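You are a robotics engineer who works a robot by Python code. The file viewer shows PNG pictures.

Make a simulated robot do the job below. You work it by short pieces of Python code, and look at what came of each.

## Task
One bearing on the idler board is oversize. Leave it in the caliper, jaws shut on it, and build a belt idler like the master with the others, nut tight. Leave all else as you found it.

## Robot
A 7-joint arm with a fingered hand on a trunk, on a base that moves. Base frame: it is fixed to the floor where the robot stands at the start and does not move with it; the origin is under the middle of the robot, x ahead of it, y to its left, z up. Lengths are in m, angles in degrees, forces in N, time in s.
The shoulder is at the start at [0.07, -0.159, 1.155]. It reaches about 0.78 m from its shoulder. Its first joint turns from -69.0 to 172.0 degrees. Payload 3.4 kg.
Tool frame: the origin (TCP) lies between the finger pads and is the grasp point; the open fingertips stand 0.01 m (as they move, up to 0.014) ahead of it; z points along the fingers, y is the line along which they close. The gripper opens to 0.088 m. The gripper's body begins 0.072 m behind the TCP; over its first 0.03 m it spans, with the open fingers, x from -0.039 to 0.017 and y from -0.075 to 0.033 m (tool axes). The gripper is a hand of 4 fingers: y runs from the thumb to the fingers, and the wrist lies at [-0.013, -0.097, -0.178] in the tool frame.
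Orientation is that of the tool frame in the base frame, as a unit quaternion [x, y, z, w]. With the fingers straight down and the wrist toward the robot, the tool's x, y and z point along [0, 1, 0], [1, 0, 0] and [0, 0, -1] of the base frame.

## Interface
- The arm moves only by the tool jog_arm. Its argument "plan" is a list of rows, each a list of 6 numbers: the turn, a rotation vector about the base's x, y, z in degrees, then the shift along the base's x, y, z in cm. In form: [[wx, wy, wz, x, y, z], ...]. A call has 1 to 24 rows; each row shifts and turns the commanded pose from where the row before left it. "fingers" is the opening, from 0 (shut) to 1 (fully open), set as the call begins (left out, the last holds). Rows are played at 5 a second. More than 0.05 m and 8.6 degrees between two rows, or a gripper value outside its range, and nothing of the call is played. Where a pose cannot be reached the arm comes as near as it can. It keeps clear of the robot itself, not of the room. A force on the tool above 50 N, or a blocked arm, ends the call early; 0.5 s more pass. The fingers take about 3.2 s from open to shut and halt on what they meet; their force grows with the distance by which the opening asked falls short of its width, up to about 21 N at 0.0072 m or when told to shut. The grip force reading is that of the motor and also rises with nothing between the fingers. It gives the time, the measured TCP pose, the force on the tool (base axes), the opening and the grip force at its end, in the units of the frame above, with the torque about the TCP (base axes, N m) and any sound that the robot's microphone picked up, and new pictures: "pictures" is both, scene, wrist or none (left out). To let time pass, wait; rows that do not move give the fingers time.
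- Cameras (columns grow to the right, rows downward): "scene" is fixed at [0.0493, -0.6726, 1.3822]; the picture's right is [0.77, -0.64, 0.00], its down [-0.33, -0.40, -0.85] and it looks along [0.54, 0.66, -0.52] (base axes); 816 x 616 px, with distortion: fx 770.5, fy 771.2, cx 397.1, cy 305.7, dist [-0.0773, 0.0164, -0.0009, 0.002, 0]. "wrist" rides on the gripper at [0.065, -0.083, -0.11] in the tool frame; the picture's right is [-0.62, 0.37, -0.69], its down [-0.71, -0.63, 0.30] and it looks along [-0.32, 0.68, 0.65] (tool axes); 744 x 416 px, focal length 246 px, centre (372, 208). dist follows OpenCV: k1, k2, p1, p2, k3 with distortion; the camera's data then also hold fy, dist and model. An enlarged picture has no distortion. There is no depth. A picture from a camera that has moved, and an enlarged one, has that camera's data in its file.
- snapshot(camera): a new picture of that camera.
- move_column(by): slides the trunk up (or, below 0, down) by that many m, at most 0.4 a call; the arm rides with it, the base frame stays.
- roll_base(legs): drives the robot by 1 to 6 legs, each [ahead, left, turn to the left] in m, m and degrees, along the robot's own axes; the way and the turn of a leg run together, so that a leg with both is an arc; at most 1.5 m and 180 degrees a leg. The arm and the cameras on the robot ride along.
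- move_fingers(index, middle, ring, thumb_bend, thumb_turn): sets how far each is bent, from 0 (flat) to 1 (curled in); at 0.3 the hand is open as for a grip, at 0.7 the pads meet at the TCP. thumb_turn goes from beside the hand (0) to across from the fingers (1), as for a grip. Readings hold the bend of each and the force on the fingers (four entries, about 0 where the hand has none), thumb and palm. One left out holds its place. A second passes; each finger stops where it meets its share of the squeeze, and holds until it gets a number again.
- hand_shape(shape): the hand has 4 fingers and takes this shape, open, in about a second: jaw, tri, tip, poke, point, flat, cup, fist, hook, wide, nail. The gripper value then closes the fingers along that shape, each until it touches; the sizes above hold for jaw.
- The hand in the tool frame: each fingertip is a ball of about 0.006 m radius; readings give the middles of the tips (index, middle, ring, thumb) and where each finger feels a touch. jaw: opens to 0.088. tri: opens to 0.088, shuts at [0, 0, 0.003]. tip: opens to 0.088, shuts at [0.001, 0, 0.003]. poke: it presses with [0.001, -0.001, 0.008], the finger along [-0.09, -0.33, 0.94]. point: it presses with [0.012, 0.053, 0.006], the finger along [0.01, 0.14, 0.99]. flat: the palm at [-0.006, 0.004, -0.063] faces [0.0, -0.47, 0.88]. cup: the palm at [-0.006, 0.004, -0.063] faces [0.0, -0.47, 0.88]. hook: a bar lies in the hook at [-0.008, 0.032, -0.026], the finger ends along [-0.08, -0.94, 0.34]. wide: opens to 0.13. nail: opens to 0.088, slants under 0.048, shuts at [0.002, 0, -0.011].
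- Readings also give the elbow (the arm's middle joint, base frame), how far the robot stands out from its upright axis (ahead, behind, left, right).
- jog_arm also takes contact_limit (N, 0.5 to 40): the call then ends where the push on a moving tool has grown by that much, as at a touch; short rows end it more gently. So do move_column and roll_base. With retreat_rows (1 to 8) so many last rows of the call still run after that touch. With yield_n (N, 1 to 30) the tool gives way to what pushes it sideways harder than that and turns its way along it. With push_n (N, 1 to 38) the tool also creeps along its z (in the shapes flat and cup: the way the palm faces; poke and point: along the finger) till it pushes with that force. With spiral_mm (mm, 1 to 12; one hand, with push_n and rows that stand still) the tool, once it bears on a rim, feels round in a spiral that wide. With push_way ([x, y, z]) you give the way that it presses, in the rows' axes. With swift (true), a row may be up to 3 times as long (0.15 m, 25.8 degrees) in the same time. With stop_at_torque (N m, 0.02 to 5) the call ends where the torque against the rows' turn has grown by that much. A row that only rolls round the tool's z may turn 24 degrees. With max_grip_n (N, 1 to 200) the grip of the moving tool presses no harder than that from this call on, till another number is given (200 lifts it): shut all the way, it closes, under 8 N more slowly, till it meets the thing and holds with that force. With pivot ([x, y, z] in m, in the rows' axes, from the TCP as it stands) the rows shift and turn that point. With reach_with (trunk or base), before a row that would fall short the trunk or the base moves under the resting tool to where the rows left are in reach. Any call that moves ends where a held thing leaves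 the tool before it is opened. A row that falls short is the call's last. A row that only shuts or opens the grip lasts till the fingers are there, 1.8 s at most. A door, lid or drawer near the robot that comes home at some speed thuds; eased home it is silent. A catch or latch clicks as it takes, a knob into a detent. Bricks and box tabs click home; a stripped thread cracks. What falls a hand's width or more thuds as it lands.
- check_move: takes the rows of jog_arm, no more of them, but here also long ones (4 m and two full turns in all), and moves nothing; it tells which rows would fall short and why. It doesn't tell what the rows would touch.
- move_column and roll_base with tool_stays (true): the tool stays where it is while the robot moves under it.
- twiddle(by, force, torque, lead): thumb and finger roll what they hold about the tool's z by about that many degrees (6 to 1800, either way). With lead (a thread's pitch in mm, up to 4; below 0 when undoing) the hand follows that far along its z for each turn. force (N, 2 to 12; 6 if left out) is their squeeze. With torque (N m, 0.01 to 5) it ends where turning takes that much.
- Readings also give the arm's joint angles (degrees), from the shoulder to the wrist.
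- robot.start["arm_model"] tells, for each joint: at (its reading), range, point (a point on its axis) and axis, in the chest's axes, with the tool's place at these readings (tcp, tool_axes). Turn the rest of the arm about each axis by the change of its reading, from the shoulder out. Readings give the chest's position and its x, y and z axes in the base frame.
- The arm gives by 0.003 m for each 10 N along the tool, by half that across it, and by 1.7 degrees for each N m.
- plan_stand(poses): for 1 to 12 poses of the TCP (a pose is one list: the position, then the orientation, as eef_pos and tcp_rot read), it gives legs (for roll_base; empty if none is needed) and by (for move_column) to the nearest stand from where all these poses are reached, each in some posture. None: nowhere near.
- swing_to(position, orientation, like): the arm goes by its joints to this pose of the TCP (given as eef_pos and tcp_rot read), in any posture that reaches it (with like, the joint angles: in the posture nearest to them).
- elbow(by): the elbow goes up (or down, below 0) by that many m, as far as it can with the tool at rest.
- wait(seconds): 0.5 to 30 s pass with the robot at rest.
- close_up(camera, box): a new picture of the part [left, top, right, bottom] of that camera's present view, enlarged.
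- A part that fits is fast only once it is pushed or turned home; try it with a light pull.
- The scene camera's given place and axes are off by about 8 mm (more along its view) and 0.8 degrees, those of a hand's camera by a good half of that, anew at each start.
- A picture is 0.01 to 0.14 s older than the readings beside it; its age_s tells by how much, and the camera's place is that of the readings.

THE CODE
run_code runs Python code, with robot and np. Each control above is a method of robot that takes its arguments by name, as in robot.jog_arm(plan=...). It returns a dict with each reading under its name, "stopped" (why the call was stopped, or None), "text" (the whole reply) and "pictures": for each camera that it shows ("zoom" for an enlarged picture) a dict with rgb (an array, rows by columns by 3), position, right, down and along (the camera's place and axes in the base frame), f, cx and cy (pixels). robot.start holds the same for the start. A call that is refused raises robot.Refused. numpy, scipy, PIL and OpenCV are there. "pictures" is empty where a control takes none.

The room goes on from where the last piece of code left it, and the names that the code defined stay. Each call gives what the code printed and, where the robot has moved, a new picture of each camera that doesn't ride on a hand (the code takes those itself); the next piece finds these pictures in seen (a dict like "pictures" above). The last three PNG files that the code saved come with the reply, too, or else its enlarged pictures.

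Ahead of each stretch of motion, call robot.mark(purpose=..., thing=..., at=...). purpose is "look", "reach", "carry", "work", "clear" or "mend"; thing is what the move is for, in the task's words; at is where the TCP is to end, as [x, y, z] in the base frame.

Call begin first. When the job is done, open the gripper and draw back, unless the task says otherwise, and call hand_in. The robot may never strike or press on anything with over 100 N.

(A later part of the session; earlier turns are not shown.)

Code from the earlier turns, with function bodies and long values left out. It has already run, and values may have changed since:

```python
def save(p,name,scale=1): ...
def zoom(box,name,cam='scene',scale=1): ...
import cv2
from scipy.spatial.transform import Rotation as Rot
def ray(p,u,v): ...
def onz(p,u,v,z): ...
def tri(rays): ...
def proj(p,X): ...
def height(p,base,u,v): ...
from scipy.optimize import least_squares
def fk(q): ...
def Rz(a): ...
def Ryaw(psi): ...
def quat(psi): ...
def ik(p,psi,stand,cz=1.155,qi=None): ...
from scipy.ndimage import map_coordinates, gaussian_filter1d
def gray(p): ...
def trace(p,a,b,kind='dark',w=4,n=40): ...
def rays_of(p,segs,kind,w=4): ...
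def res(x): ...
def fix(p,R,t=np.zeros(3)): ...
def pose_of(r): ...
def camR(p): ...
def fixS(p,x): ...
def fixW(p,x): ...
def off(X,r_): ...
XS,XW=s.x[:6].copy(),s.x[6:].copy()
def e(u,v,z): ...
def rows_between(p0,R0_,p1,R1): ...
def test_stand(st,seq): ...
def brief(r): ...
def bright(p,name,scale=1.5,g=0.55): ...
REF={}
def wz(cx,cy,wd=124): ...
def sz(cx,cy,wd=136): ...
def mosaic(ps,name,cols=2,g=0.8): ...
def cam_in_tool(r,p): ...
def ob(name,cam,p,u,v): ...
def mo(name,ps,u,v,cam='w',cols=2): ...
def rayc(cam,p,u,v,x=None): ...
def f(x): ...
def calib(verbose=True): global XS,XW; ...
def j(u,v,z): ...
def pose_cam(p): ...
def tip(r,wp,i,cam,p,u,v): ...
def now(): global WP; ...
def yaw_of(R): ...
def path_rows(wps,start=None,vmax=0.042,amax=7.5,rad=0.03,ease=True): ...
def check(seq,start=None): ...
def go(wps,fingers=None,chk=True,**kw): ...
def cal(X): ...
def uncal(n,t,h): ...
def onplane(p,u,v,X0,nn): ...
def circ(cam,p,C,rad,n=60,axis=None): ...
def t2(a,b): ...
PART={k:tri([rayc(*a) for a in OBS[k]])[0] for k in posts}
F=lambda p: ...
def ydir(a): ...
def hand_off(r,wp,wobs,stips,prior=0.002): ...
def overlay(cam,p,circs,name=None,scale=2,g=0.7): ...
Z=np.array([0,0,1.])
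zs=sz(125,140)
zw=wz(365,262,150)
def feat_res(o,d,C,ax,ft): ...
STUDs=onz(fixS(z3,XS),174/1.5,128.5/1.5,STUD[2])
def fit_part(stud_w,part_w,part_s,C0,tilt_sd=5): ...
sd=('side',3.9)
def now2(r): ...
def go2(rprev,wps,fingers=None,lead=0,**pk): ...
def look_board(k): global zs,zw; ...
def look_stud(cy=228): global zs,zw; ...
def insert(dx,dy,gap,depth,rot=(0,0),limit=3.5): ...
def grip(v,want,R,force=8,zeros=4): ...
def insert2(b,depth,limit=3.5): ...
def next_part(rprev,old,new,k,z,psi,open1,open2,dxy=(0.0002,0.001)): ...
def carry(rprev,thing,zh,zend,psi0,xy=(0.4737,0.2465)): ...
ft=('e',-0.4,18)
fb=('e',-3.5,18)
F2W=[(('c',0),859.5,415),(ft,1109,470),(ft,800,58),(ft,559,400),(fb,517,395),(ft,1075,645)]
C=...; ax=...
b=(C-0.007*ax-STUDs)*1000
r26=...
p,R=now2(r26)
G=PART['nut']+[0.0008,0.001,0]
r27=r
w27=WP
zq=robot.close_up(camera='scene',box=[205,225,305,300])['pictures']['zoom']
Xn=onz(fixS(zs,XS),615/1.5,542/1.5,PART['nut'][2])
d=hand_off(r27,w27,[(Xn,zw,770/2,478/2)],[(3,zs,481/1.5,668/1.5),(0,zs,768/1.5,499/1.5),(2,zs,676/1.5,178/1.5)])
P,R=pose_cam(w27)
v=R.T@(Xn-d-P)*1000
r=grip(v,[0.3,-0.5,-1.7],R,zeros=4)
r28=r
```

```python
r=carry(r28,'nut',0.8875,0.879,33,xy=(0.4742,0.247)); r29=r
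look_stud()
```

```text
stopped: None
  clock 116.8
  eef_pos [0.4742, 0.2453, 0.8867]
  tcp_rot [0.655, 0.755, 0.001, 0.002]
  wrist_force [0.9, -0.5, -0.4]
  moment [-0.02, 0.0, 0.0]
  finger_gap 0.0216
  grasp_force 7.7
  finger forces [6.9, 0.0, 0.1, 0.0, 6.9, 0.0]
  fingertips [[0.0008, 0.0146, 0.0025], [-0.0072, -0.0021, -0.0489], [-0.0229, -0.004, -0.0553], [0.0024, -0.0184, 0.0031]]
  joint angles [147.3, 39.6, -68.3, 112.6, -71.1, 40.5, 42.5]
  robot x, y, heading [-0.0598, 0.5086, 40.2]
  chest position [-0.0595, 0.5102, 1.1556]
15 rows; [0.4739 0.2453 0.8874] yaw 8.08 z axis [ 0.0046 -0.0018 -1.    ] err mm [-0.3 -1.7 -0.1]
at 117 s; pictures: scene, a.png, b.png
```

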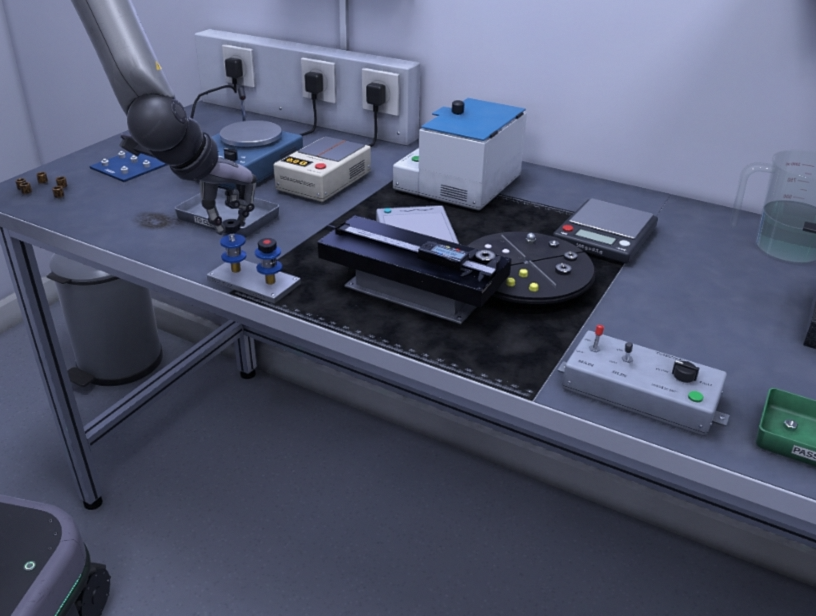

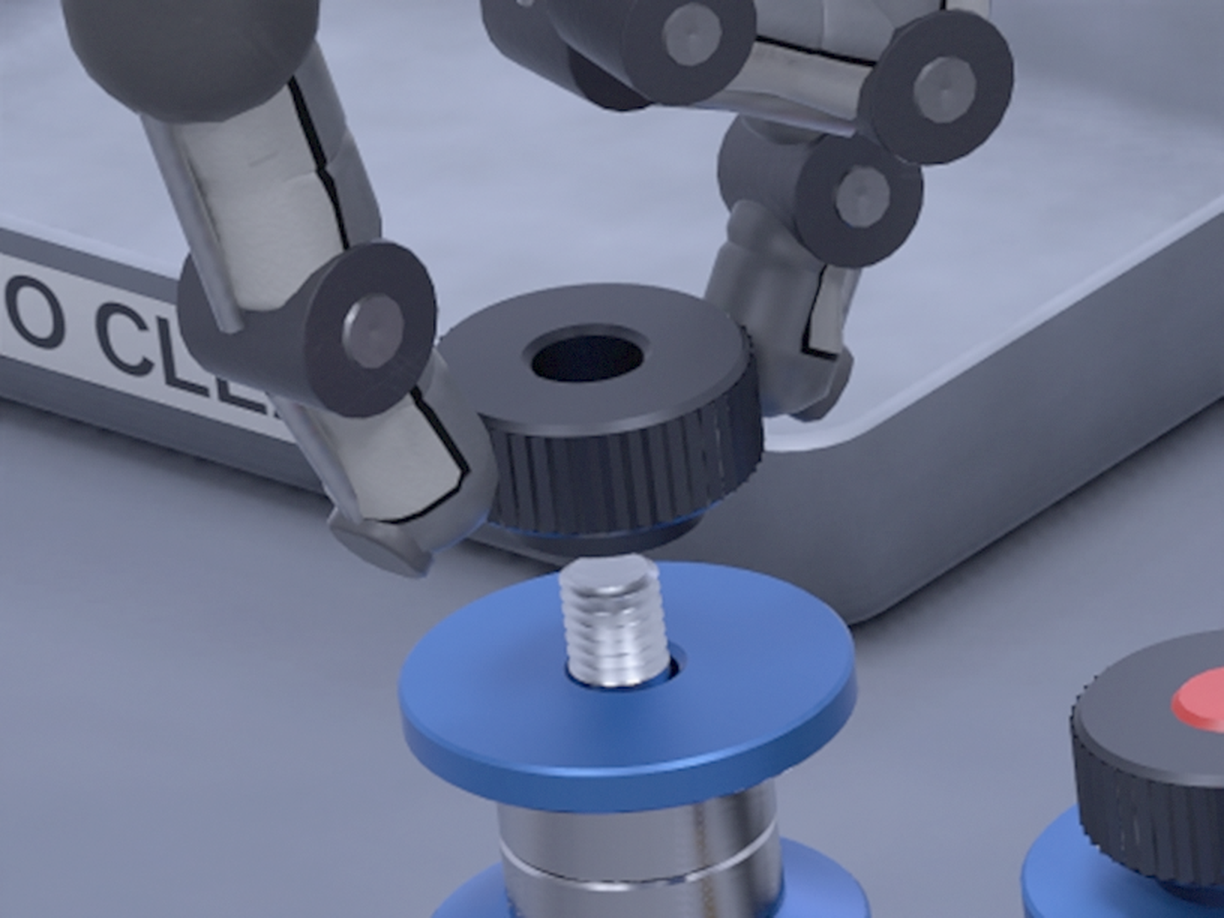

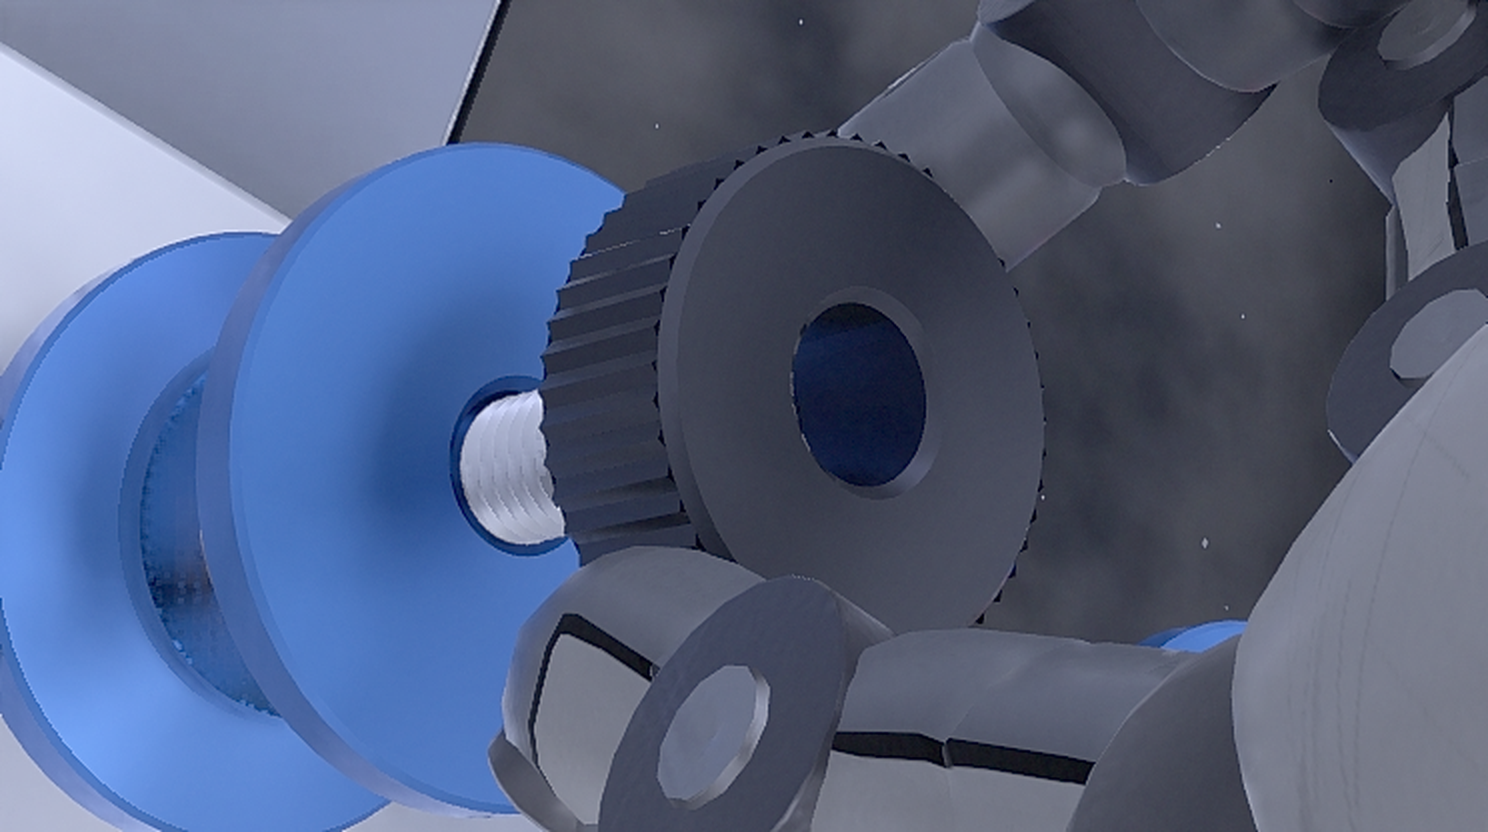

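```python
nt=('e',-0.7,12.05);nk=('e',-9.6,12.3)
NW=[(('c',-0.8),859,395),(nt,658,380),(nt,1043,430),(nt,830,136),(nt,1000,592),(nt,697,540),(nk,543,400),(nk,580,258)]
C,ax=fit_part([(sd,530,391),(sd,555,541),(('e',-8.2,3.9),458,460),(('e',-8.2,3.9),490,527),(('e',-8.2,3.9),485,408)],NW,
 [(('c',0),586,352),(nt,580,436),(('e',0,11.4),605,283),(nk,590,535),(('side',12.5),764,425),(('e',-13.7,7.5),605,557)],STUDs+0.02*Z,tilt_sd=10)
b=(C-0.014*ax-STUDs)*1000;print('bottom rel stud',b)
overlay('s',zs,[(C-0.0007*ax,0.01205,ax),(C-0.0096*ax,0.0125,ax),(C-0.0137*ax,0.0075,ax)],'a.png',scale=1.5,g=0.5);
```

```text
res [-0.   0.9  0.9 -1.9 -0.2  1.1  0.2  0.8 -0.3 -1.7  2.3  2.1  0.7 -0.6
 -0.2 -0.4 -0.4 -1.1  0.2  0.7 -1.5  0.5  2.9  0.8 -1.1 -1.  -0.1  0.4
 -0.1 -0.4  0. ]
cam off [ 1.2 -1.6 -1.4] [-0.03  0.09 -0.03]
top rel stud mm [ 0.08 -0.37 19.41] tilt deg (top toward x,y) [-3.76  0.06]
bottom rel stud [ 1.0004 -0.3828  5.4431]
at 117 s; pictures: a.png
```

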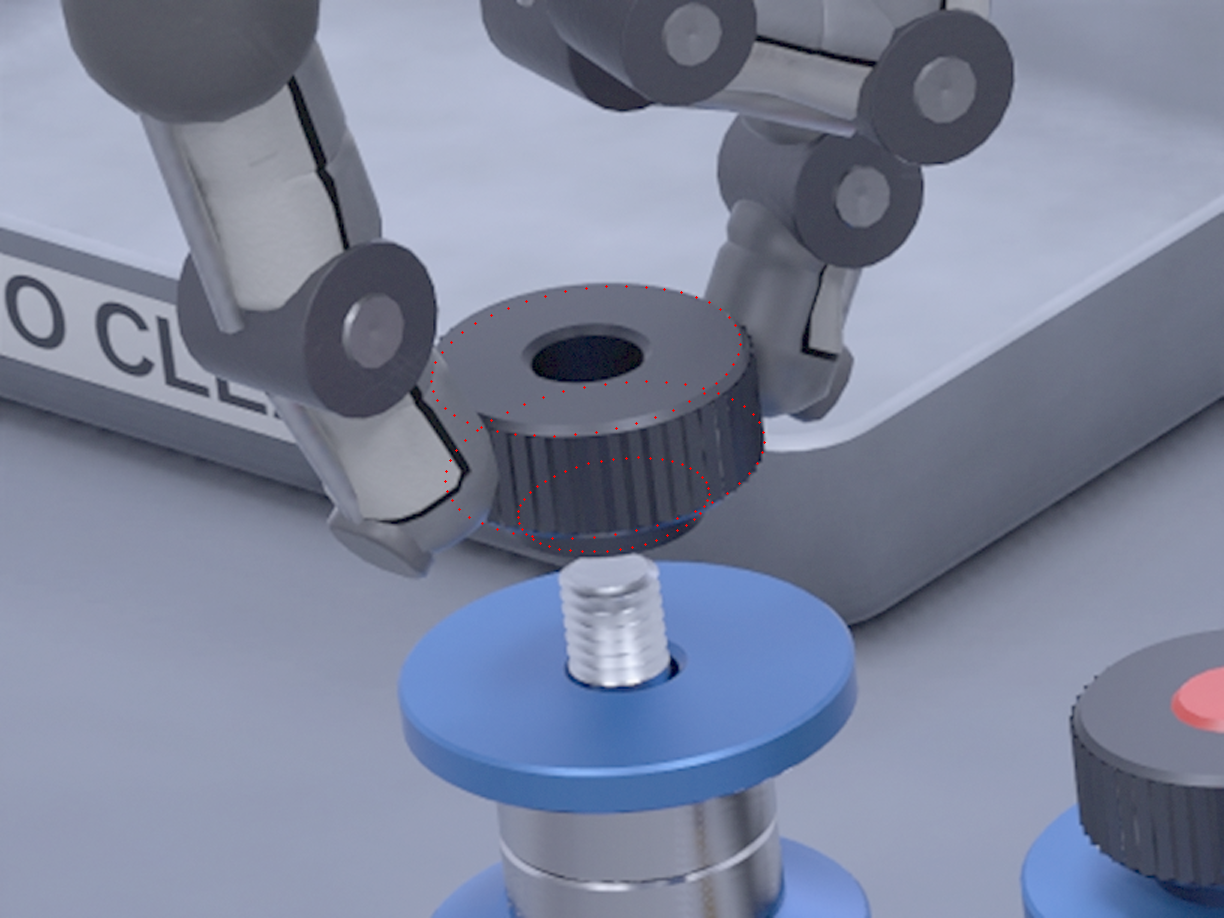

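```python
def snap(p,pts,scale,w=3):
    """snap a closed/open predicted curve (in picture px) to the strongest edge along its normal"""
    g=np.log(np.asarray(p['rgb']).astype(float).mean(2)+8);out=[];s=np.arange(-w,w+.01,0.1)
    T=np.gradient(pts,axis=0);T/=np.linalg.norm(T,axis=1)[:,None]
    for c,t in zip(pts-0.5,T):
        nn=np.array([-t[1],t[0]])
        prof=np.mean([map_coordinates(g,[(c+k*t)[1]+s*nn[1],(c+k*t)[0]+s*nn[0]],order=1,mode='nearest') for k in range(-4,5)],0)
        i=np.argmax(np.abs(gaussian_filter1d(prof,8,order=1,mode='nearest')));out.append((c+s[i]*nn+0.5)*scale)
    return np.array(out)
def arc(q,Cc,rad,a0,a1,n,axis):
    a=np.radians(np.linspace(a0,a1,n));pts=np.c_[np.cos(a),np.sin(a),0*a]*rad@Rot.align_vectors([axis],[[0,0,1]])[0].as_matrix().T
    return proj(q,Cc+pts)
qs=fixS(zs,XS)
far=snap(zs,arc(qs,C,0.0114,25,130,12,ax),1.5,w=4); near=snap(zs,arc(qs,C-0.0007*ax,0.012,205,320,14,ax),1.5,w=5)
def g(x):
    Cc=x[:3];a=np.array([x[3],x[4],1]);a/=np.linalg.norm(a);o=[]
    for u,v in far: o+=feat_res(*ray(qs,u/1.5,v/1.5),Cc,a,('e',0,x[5]-x[6]))
    for u,v in near: o+=feat_res(*ray(qs,u/1.5,v/1.5),Cc,a,('e',-x[6],x[5]))
    o+=feat_res(*ray(qs,586/1.5,352/1.5),Cc,a,('c',0))
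    return np.r_[np.array(o)/0.0001,(Cc-C)/0.001,(x[5]-12)/0.2,(x[6]-0.7)/0.2]
s=least_squares(g,np.r_[C,0,0,12,0.7],x_scale=[.001]*3+[.01,.01,.1,.1],loss='soft_l1');print(s.fun.round(1));print((s.x[:3]-STUDs)*1000,np.degrees(s.x[3:5]),s.x[5:])
a2=np.array([s.x[3],s.x[4],1]);a2/=np.linalg.norm(a2);C2=s.x[:3]
overlay('s',zs,[(C2-0.0007*a2,0.012,a2),(C2-0.0096*a2,0.0125,a2),(C2-0.0137*a2,0.008,a2)],'a.png',scale=1.5,g=0.5);
```

```text
[ 0.5 -0.1 -0.3 -0.6 -0.8 -0.5 -0.1  0.3  0.5  0.6 -0.2  0.6  1.4 -1.
 -0.8  0.   0.1  0.7  1.5  1.7  1.9 -4.9 -3.6 -2.1 -0.6  1.3 -2.7  0.8
 -0.8 -0.2  0.1  0.1 -0.  -0.2]
[-0.1425 -0.2597 19.469 ] [-2.2548 -1.9385] [11.9982  0.6656]
at 117 s; pictures: a.png
```

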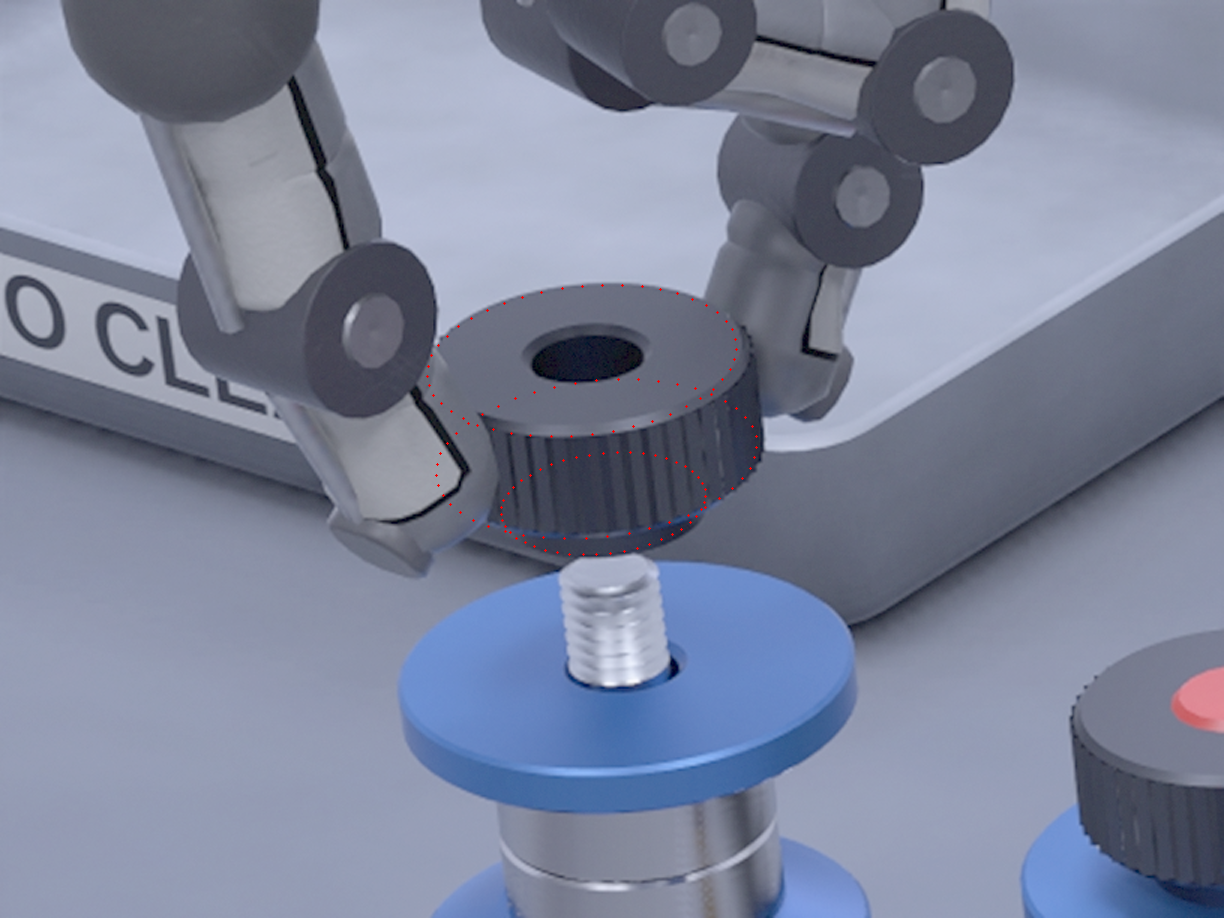

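```python
rows=[[0,0.4,0,-0.04,0.02,-0.25]]+[[0,0,0,0,0,-0.12]]*7
r=robot.jog_arm(plan=rows,contact_limit=2.5); print(r['text']); r30=r; print(now2(r)[0])
look_stud(cy=235)
```

```text
clock: 119.1
eef_pos: [0.4744, 0.2458, 0.8775]
tcp_rot: [0.655, 0.755, 0.001, -0.004]
wrist_force: [0.7, 0.5, 0.7]
moment: [0.04, 0.02, -0.01]
finger_gap: 0.0219
grasp_force: 8.1
shape: tip
bend: [0.61, 1.0, 1.0, 0.6, 1.0]
finger forces: [7.5, 0.0, 0.0, 0.0, 7.5, 0.0]
fingertips: [[0.0008, 0.0146, 0.0025], [-0.0072, -0.0021, -0.0489], [-0.0229, -0.004, -0.0553], [0.0014, -0.0187, 0.0018]]
touch: [[0.0006, 0.0125, 0.003], -, -, [0.001, -0.0145, 0.0022]]
joint angles: [146.5, 41.1, -67.3, 111.7, -70.7, 40.2, 42.1]
elbow: [0.3155, 0.3545, 1.3113]
joints allow a turn about the tool's z of: [230.0, -310.0]
trunk travel left (down, up): [-0.778, 0.062]
robot x, y, heading: [-0.0598, 0.5086, 40.2]
stands out: [0.275, 0.248, 0.255, 0.594]
chest position: [-0.0599, 0.5104, 1.1556]
chest axes: [[0.7643, 0.6449, 0.0], [-0.6449, 0.7643, 0.0016], [0.0011, -0.0012, 1.0]]
stopped in row 8: the force on the tool changed by as much as was asked; the commanded pose now lies on the row's line, as far along as the tool got
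[0.4742 0.2456 0.8784]
at 119 s; pictures: scene, a.png, b.png
```

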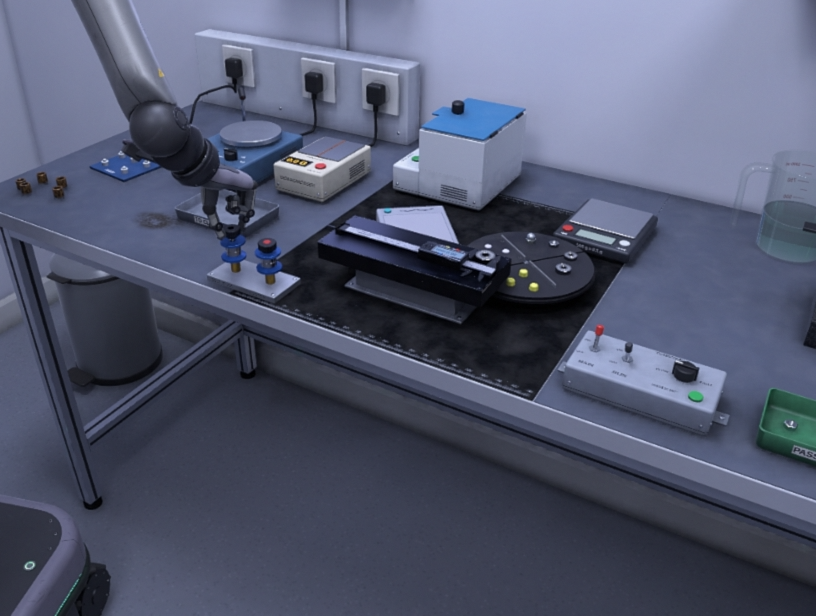

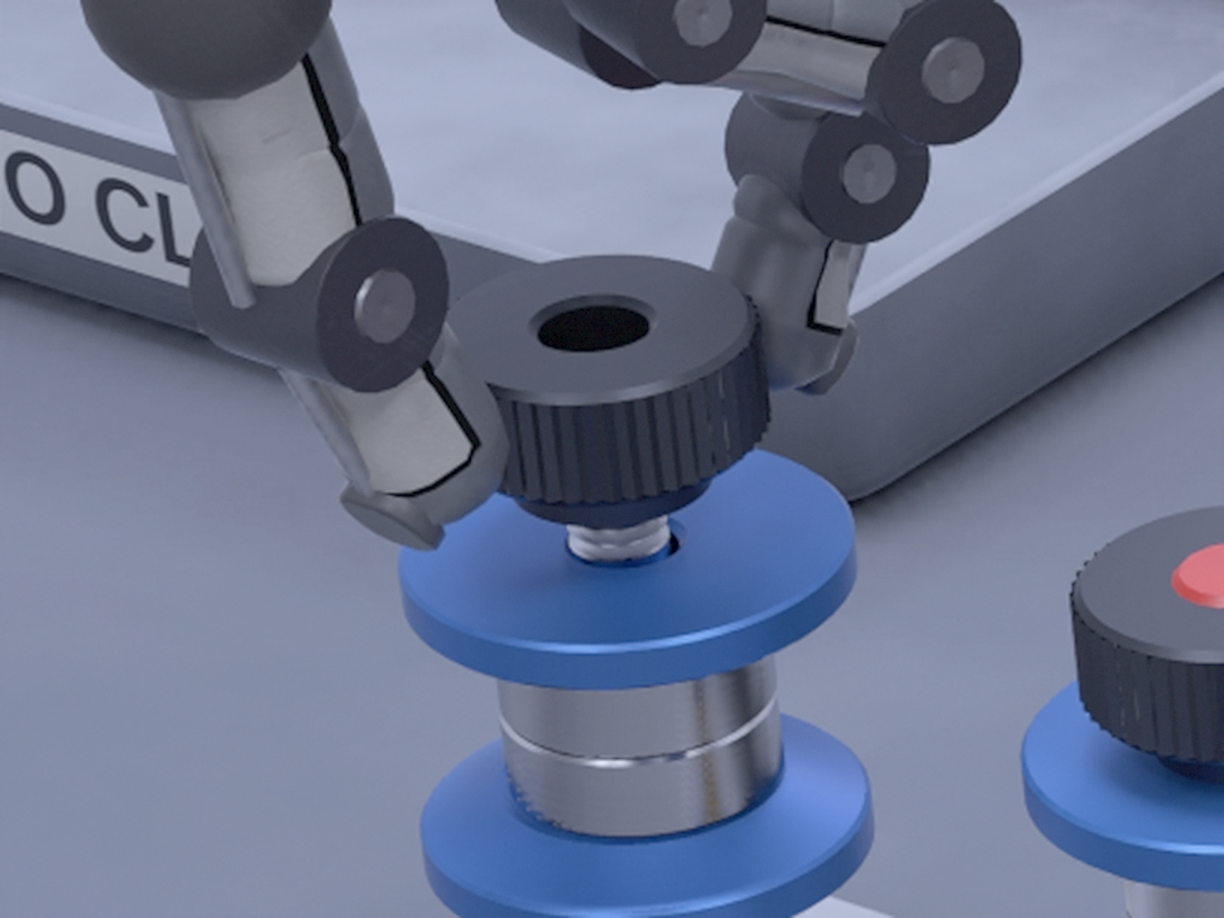

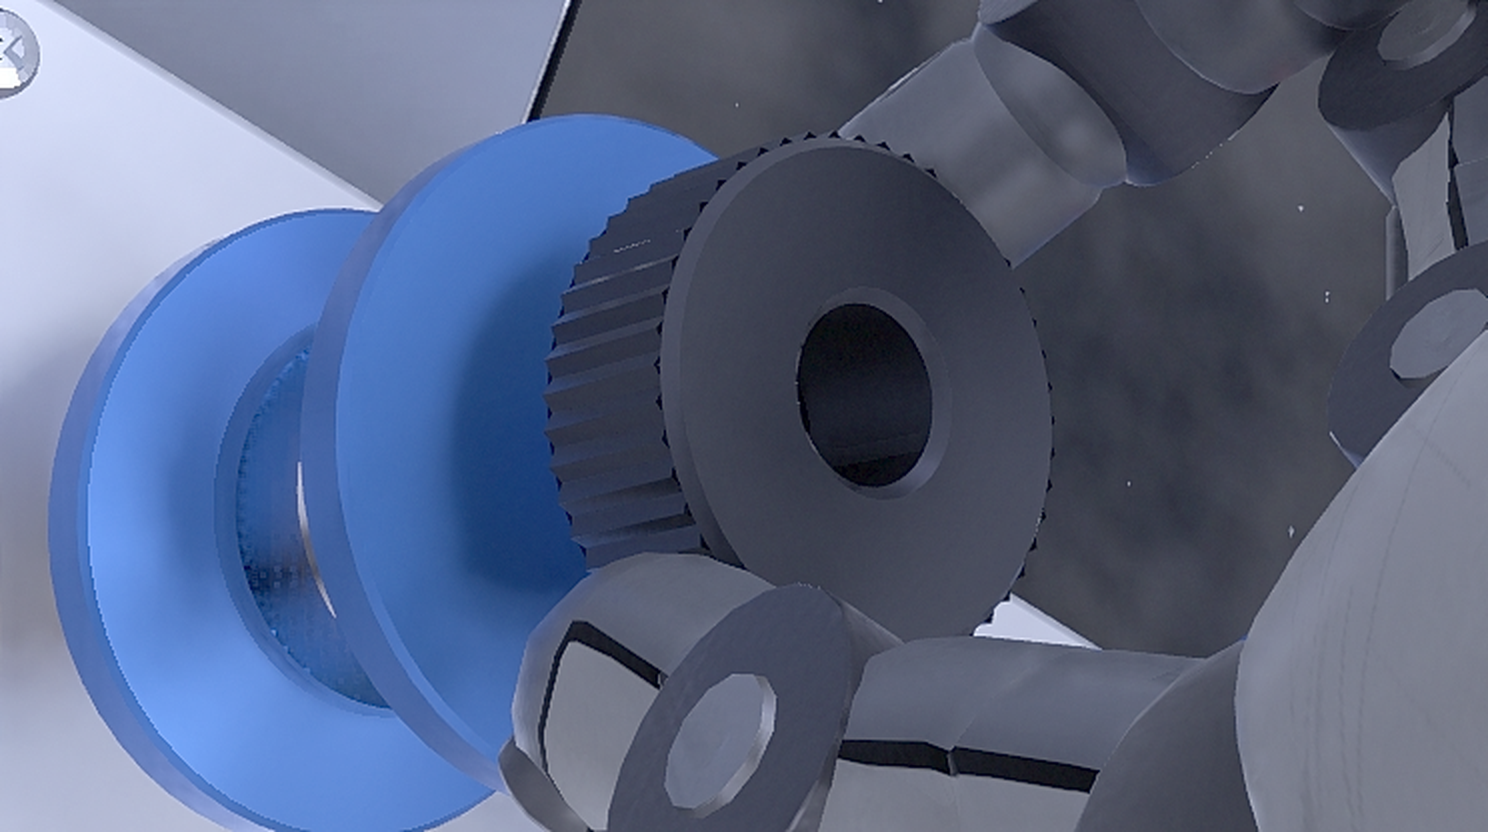

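```python
def nut_h(u,v): return (height(fixS(zs,XS),STUDs,u/1.5,v/1.5)-STUDs)*1000
print('before',nut_h(593,322))
robot.mark(purpose='work',thing='nut',at=[0.4742,0.2458,0.8738])
r=robot.twiddle(by=360,lead=1.25); print(r['text']); r31=r; print(now2(r)[0])
look_stud(cy=235)
```

```text
before [-0.0825  0.0389 11.2144]
clock: 139.6
eef_pos: [0.4736, 0.2441, 0.875]
tcp_rot: [0.655, 0.755, 0.001, -0.004]
wrist_force: [-0.3, 1.0, 0.7]
moment: [-0.01, 0.0, -0.02]
finger_gap: 0.0264
grasp_force: 0.1
shape: tip
bend: [0.57, 0.96, 0.98, 0.61, 1.0]
finger forces: [0.0, 0.0, 0.0, 0.0, 0.0, 0.1]
fingertips: [[0.0072, 0.0195, 0.0042], [-0.0068, -0.002, -0.0433], [-0.0222, -0.0052, -0.0498], [-0.0054, -0.0201, 0.0035]]
joint angles: [146.4, 41.4, -67.1, 111.5, -70.6, 40.2, 42.0]
elbow: [0.3176, 0.3531, 1.3114]
trunk travel left (down, up): [-0.778, 0.062]
robot x, y, heading: [-0.0598, 0.5086, 40.2]
stands out: [0.28, 0.248, 0.255, 0.594]
chest position: [-0.0597, 0.5101, 1.1556]
chest axes: [[0.7643, 0.6448, 0.0], [-0.6448, 0.7643, 0.0019], [0.0012, -0.0014, 1.0]]
fingers rolled: 361.0
strokes: 10
[0.4743 0.2446 0.8764]
at 140 s; pictures: scene, a.png, b.png
```

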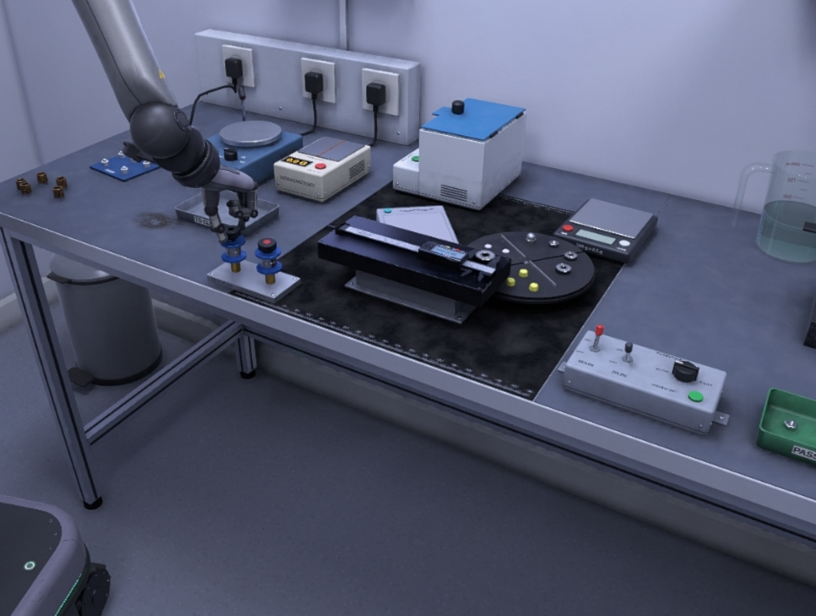

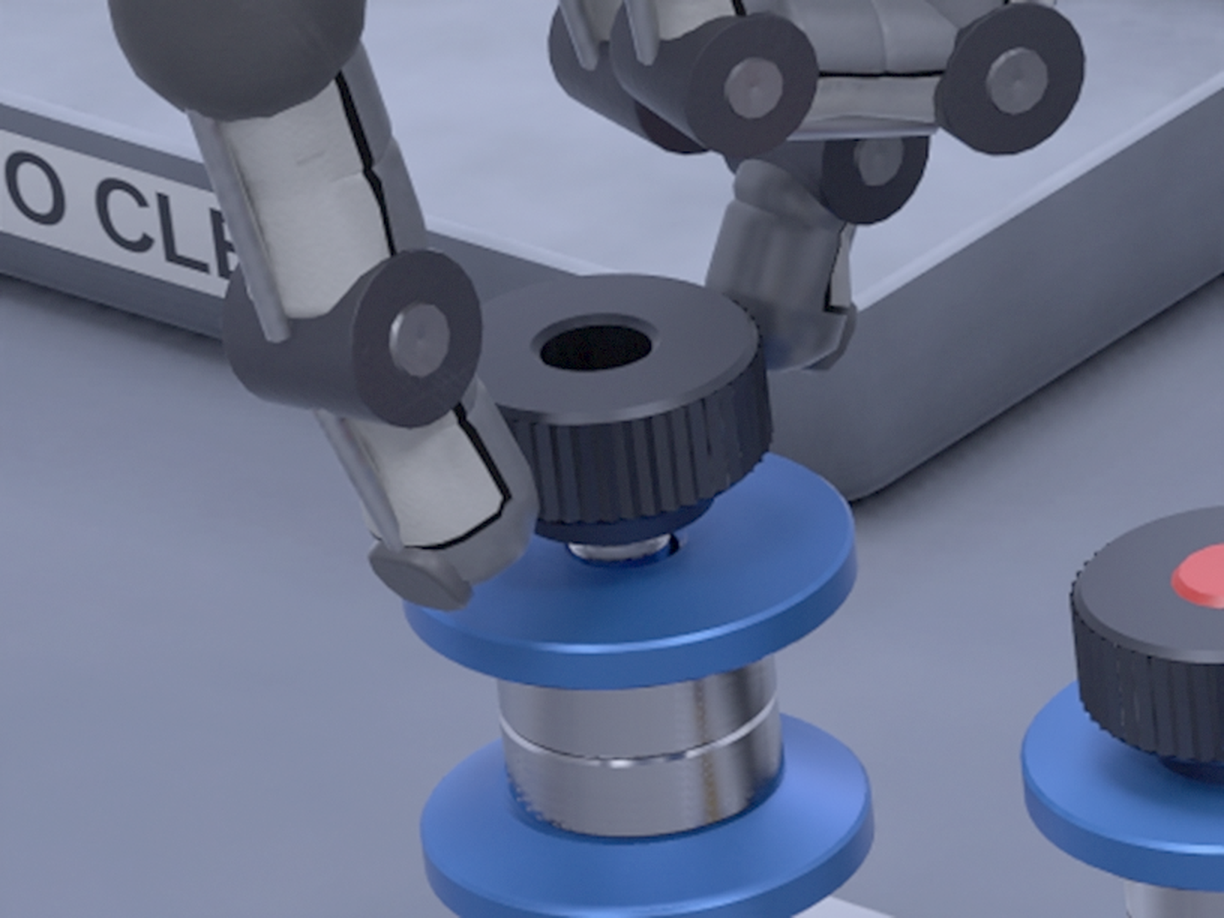

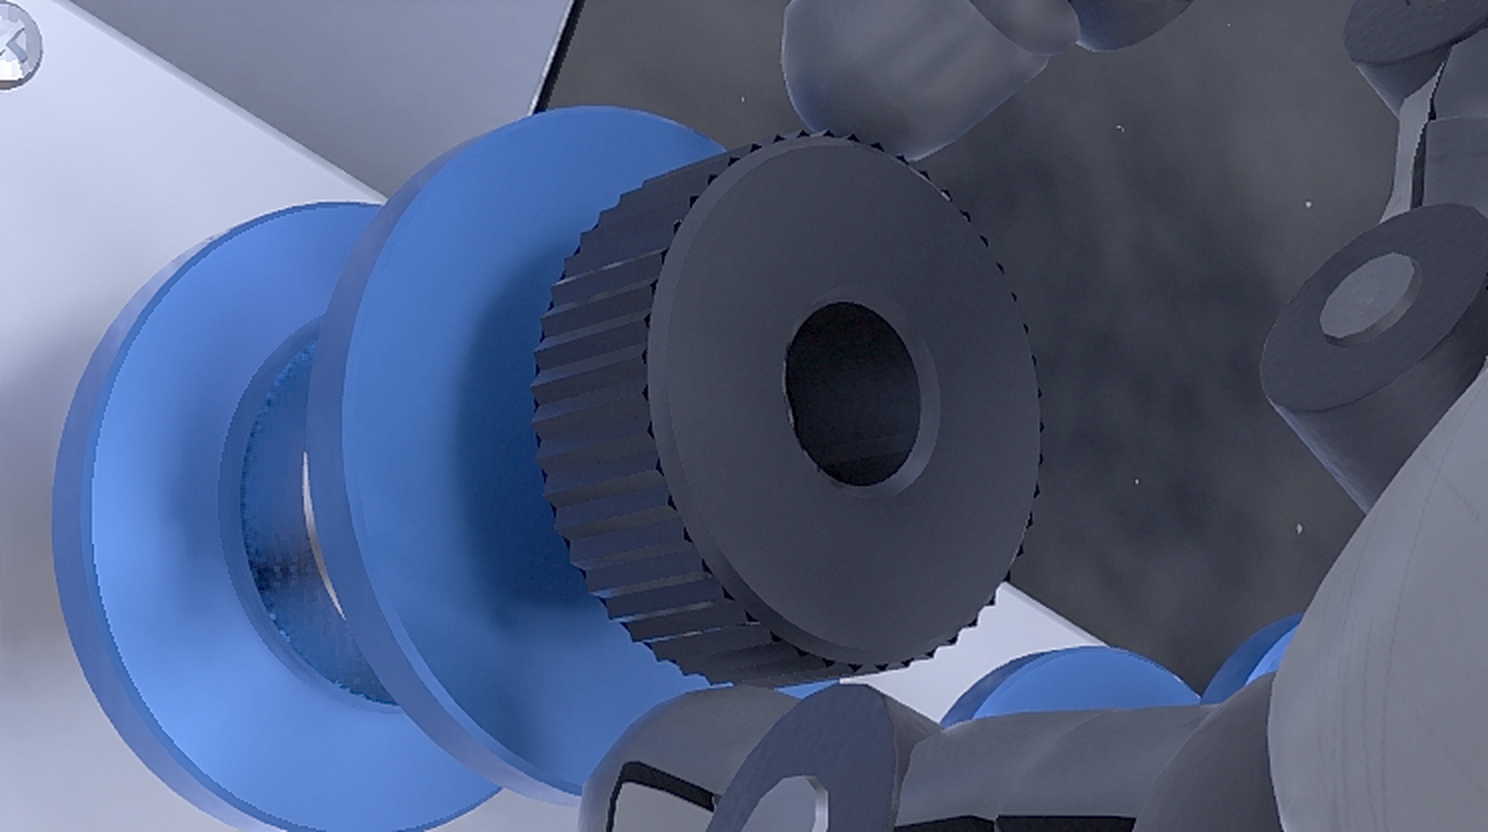

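```python
print('now',nut_h(596,341))
r=robot.twiddle(by=1300,lead=1.25,torque=0.25); print(r['text']); r32=r; print(now2(r)[0])
look_stud(cy=235)
```

```text
now [-0.0366  0.0173  9.5286]
clock: 201.6
eef_pos: [0.4496, 0.2602, 0.8737]
tcp_rot: [0.711, -0.703, -0.01, -0.005]
wrist_force: [-0.2, 1.3, 0.6]
mean force: [-0.4, 2.07, 0.14]
moment: [0.03, -0.03, 0.03]
finger_gap: 0.0
grasp_force: 6.0
shape: tip
bend: [0.72, 1.0, 1.0, 0.64, 1.0]
finger forces: [0.1, 0.0, 0.0, 0.0, 0.0, 0.1]
fingertips: [[0.003, -0.0044, 0.0013], [-0.0081, -0.0015, -0.0479], [-0.0214, -0.0025, -0.0548], [-0.0027, -0.0108, 0.001]]
joint angles: [102.7, 29.3, -59.3, 74.1, 37.1, -84.8, 134.8]
elbow: [0.3719, 0.46, 1.1924]
trunk travel left (down, up): [-0.778, 0.062]
robot x, y, heading: [-0.0598, 0.5086, 40.2]
stands out: [0.379, 0.248, 0.255, 0.657]
chest position: [-0.0592, 0.5084, 1.1552]
chest axes: [[0.7643, 0.6449, -0.0006], [-0.6449, 0.7643, 0.0015], [0.0014, -0.0008, 1.0]]
fingers rolled: 897.0
strokes: 21
stopped: the grip shut on nothing
[0.45   0.2601 0.8746]
at 202 s; pictures: scene, a.png, b.png
```

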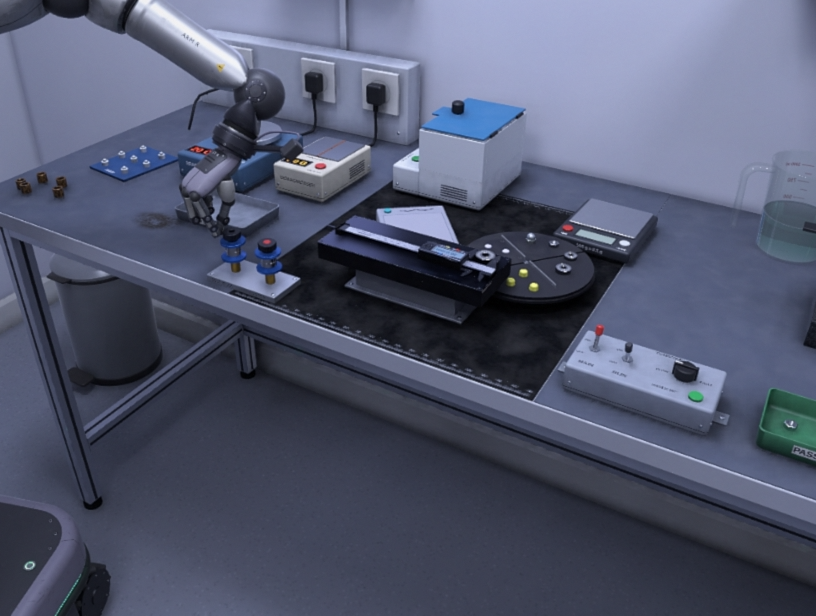

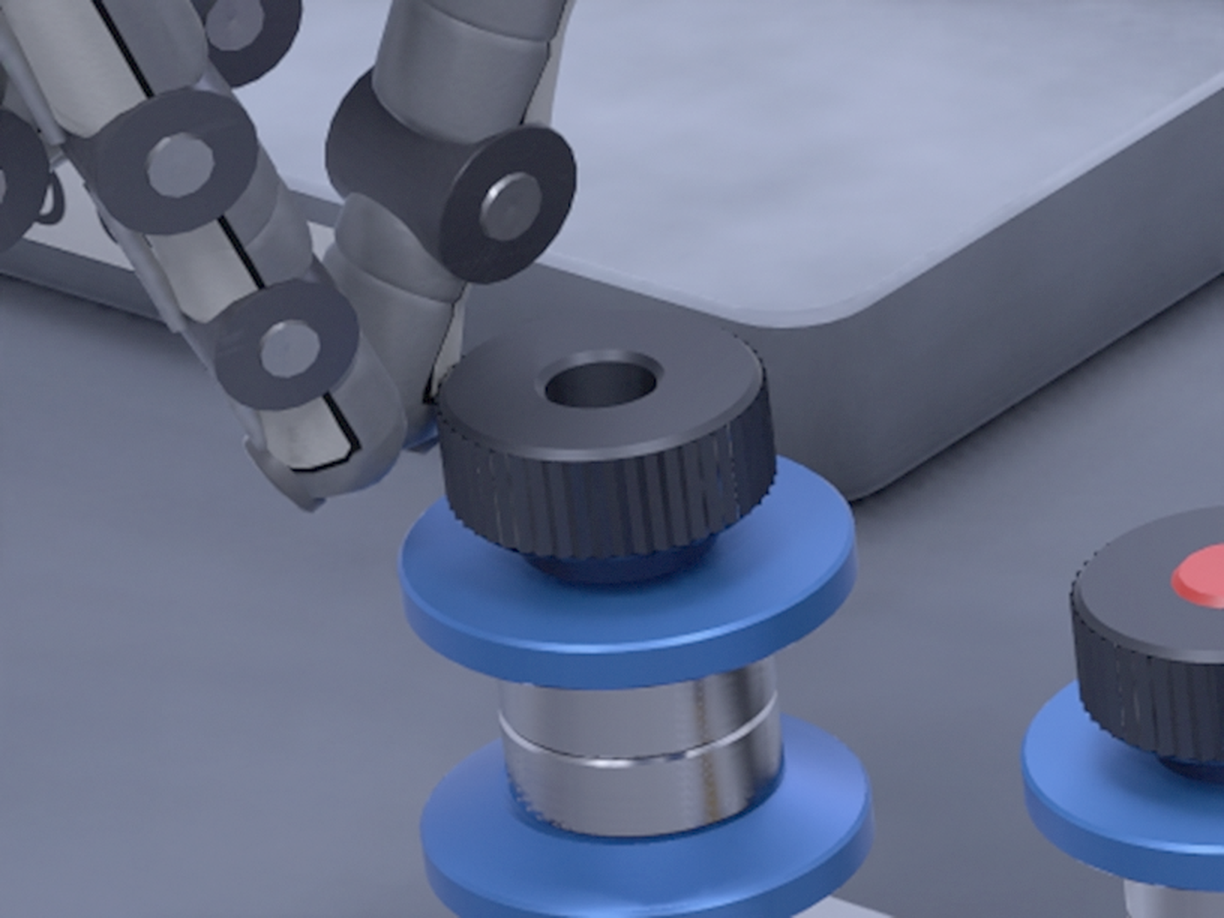

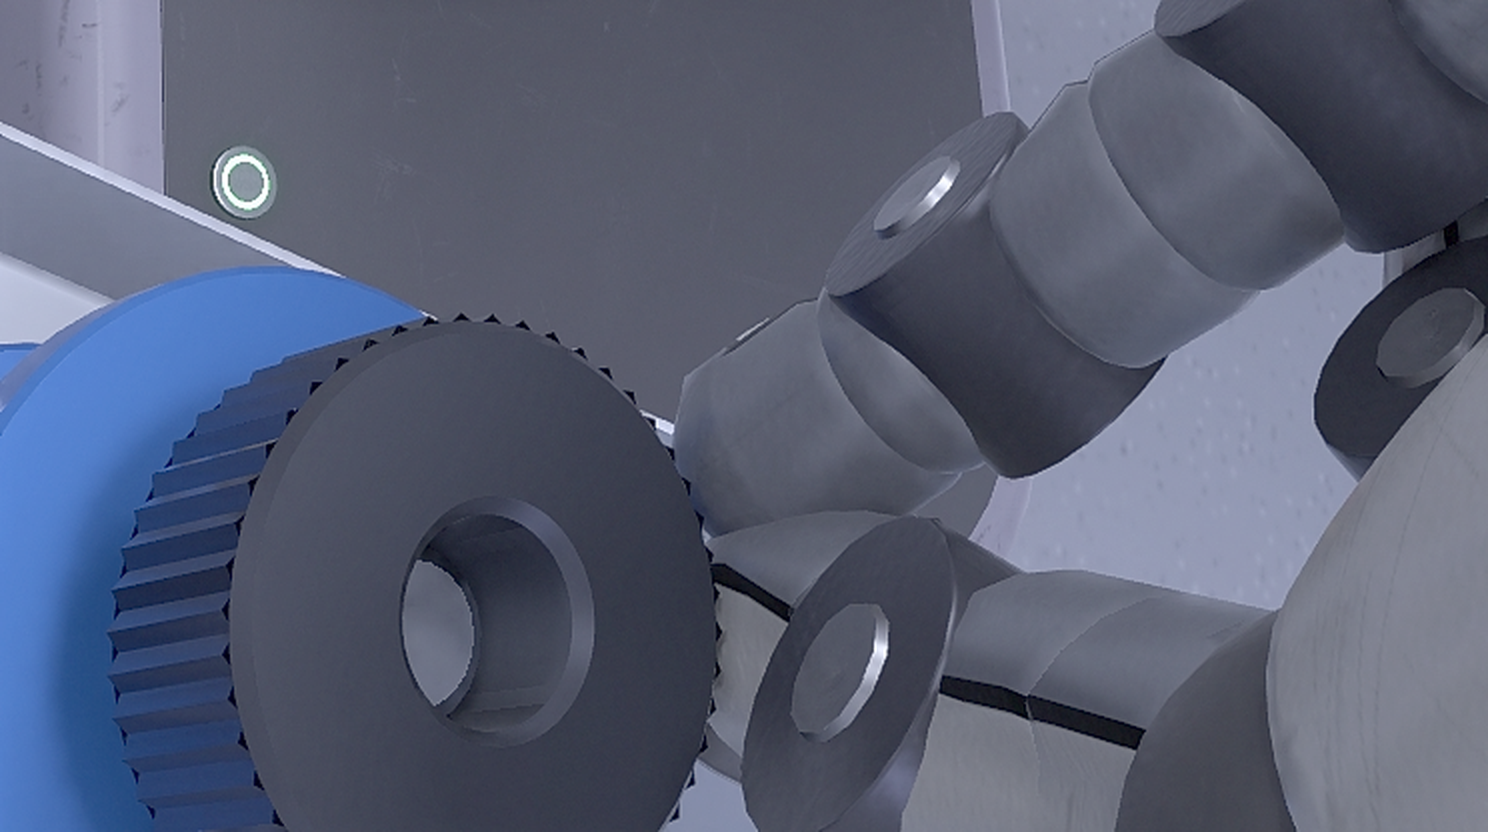

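```python
print('nut top over stud top',nut_h(600,378))
zq=robot.close_up(camera='scene',box=[210,220,296,285])['pictures']['zoom'];bright(zq,'a.png',2,0.5)
def diffmap(name):
    M=np.zeros((3*306,4*408,3))
    for (i,j_),p in REF.items():
        q=robot.close_up(camera='scene',box=[i*204,20+j_*153,(i+1)*204,20+(j_+1)*153])['pictures']['zoom']
        a=cv2.resize(np.asarray(p['rgb']).astype(np.float32),(408,306),interpolation=cv2.INTER_AREA);b=cv2.resize(np.asarray(q['rgb']).astype(np.float32),(408,306),interpolation=cv2.INTER_AREA)
        dd=np.abs(a*np.median(b/(a+1e-3))-b).max(2);b[dd>22]=[255,0,0];M[j_*306:(j_+1)*306,i*408:(i+1)*408]=b
    save({'rgb':M},name)
diffmap('b.png')
now(); save(WP,'w.png',2)
```

```text
nut top over stud top [-0.0754  0.0356  6.2533]
at 202 s; pictures: a.png, b.png, w.png
```

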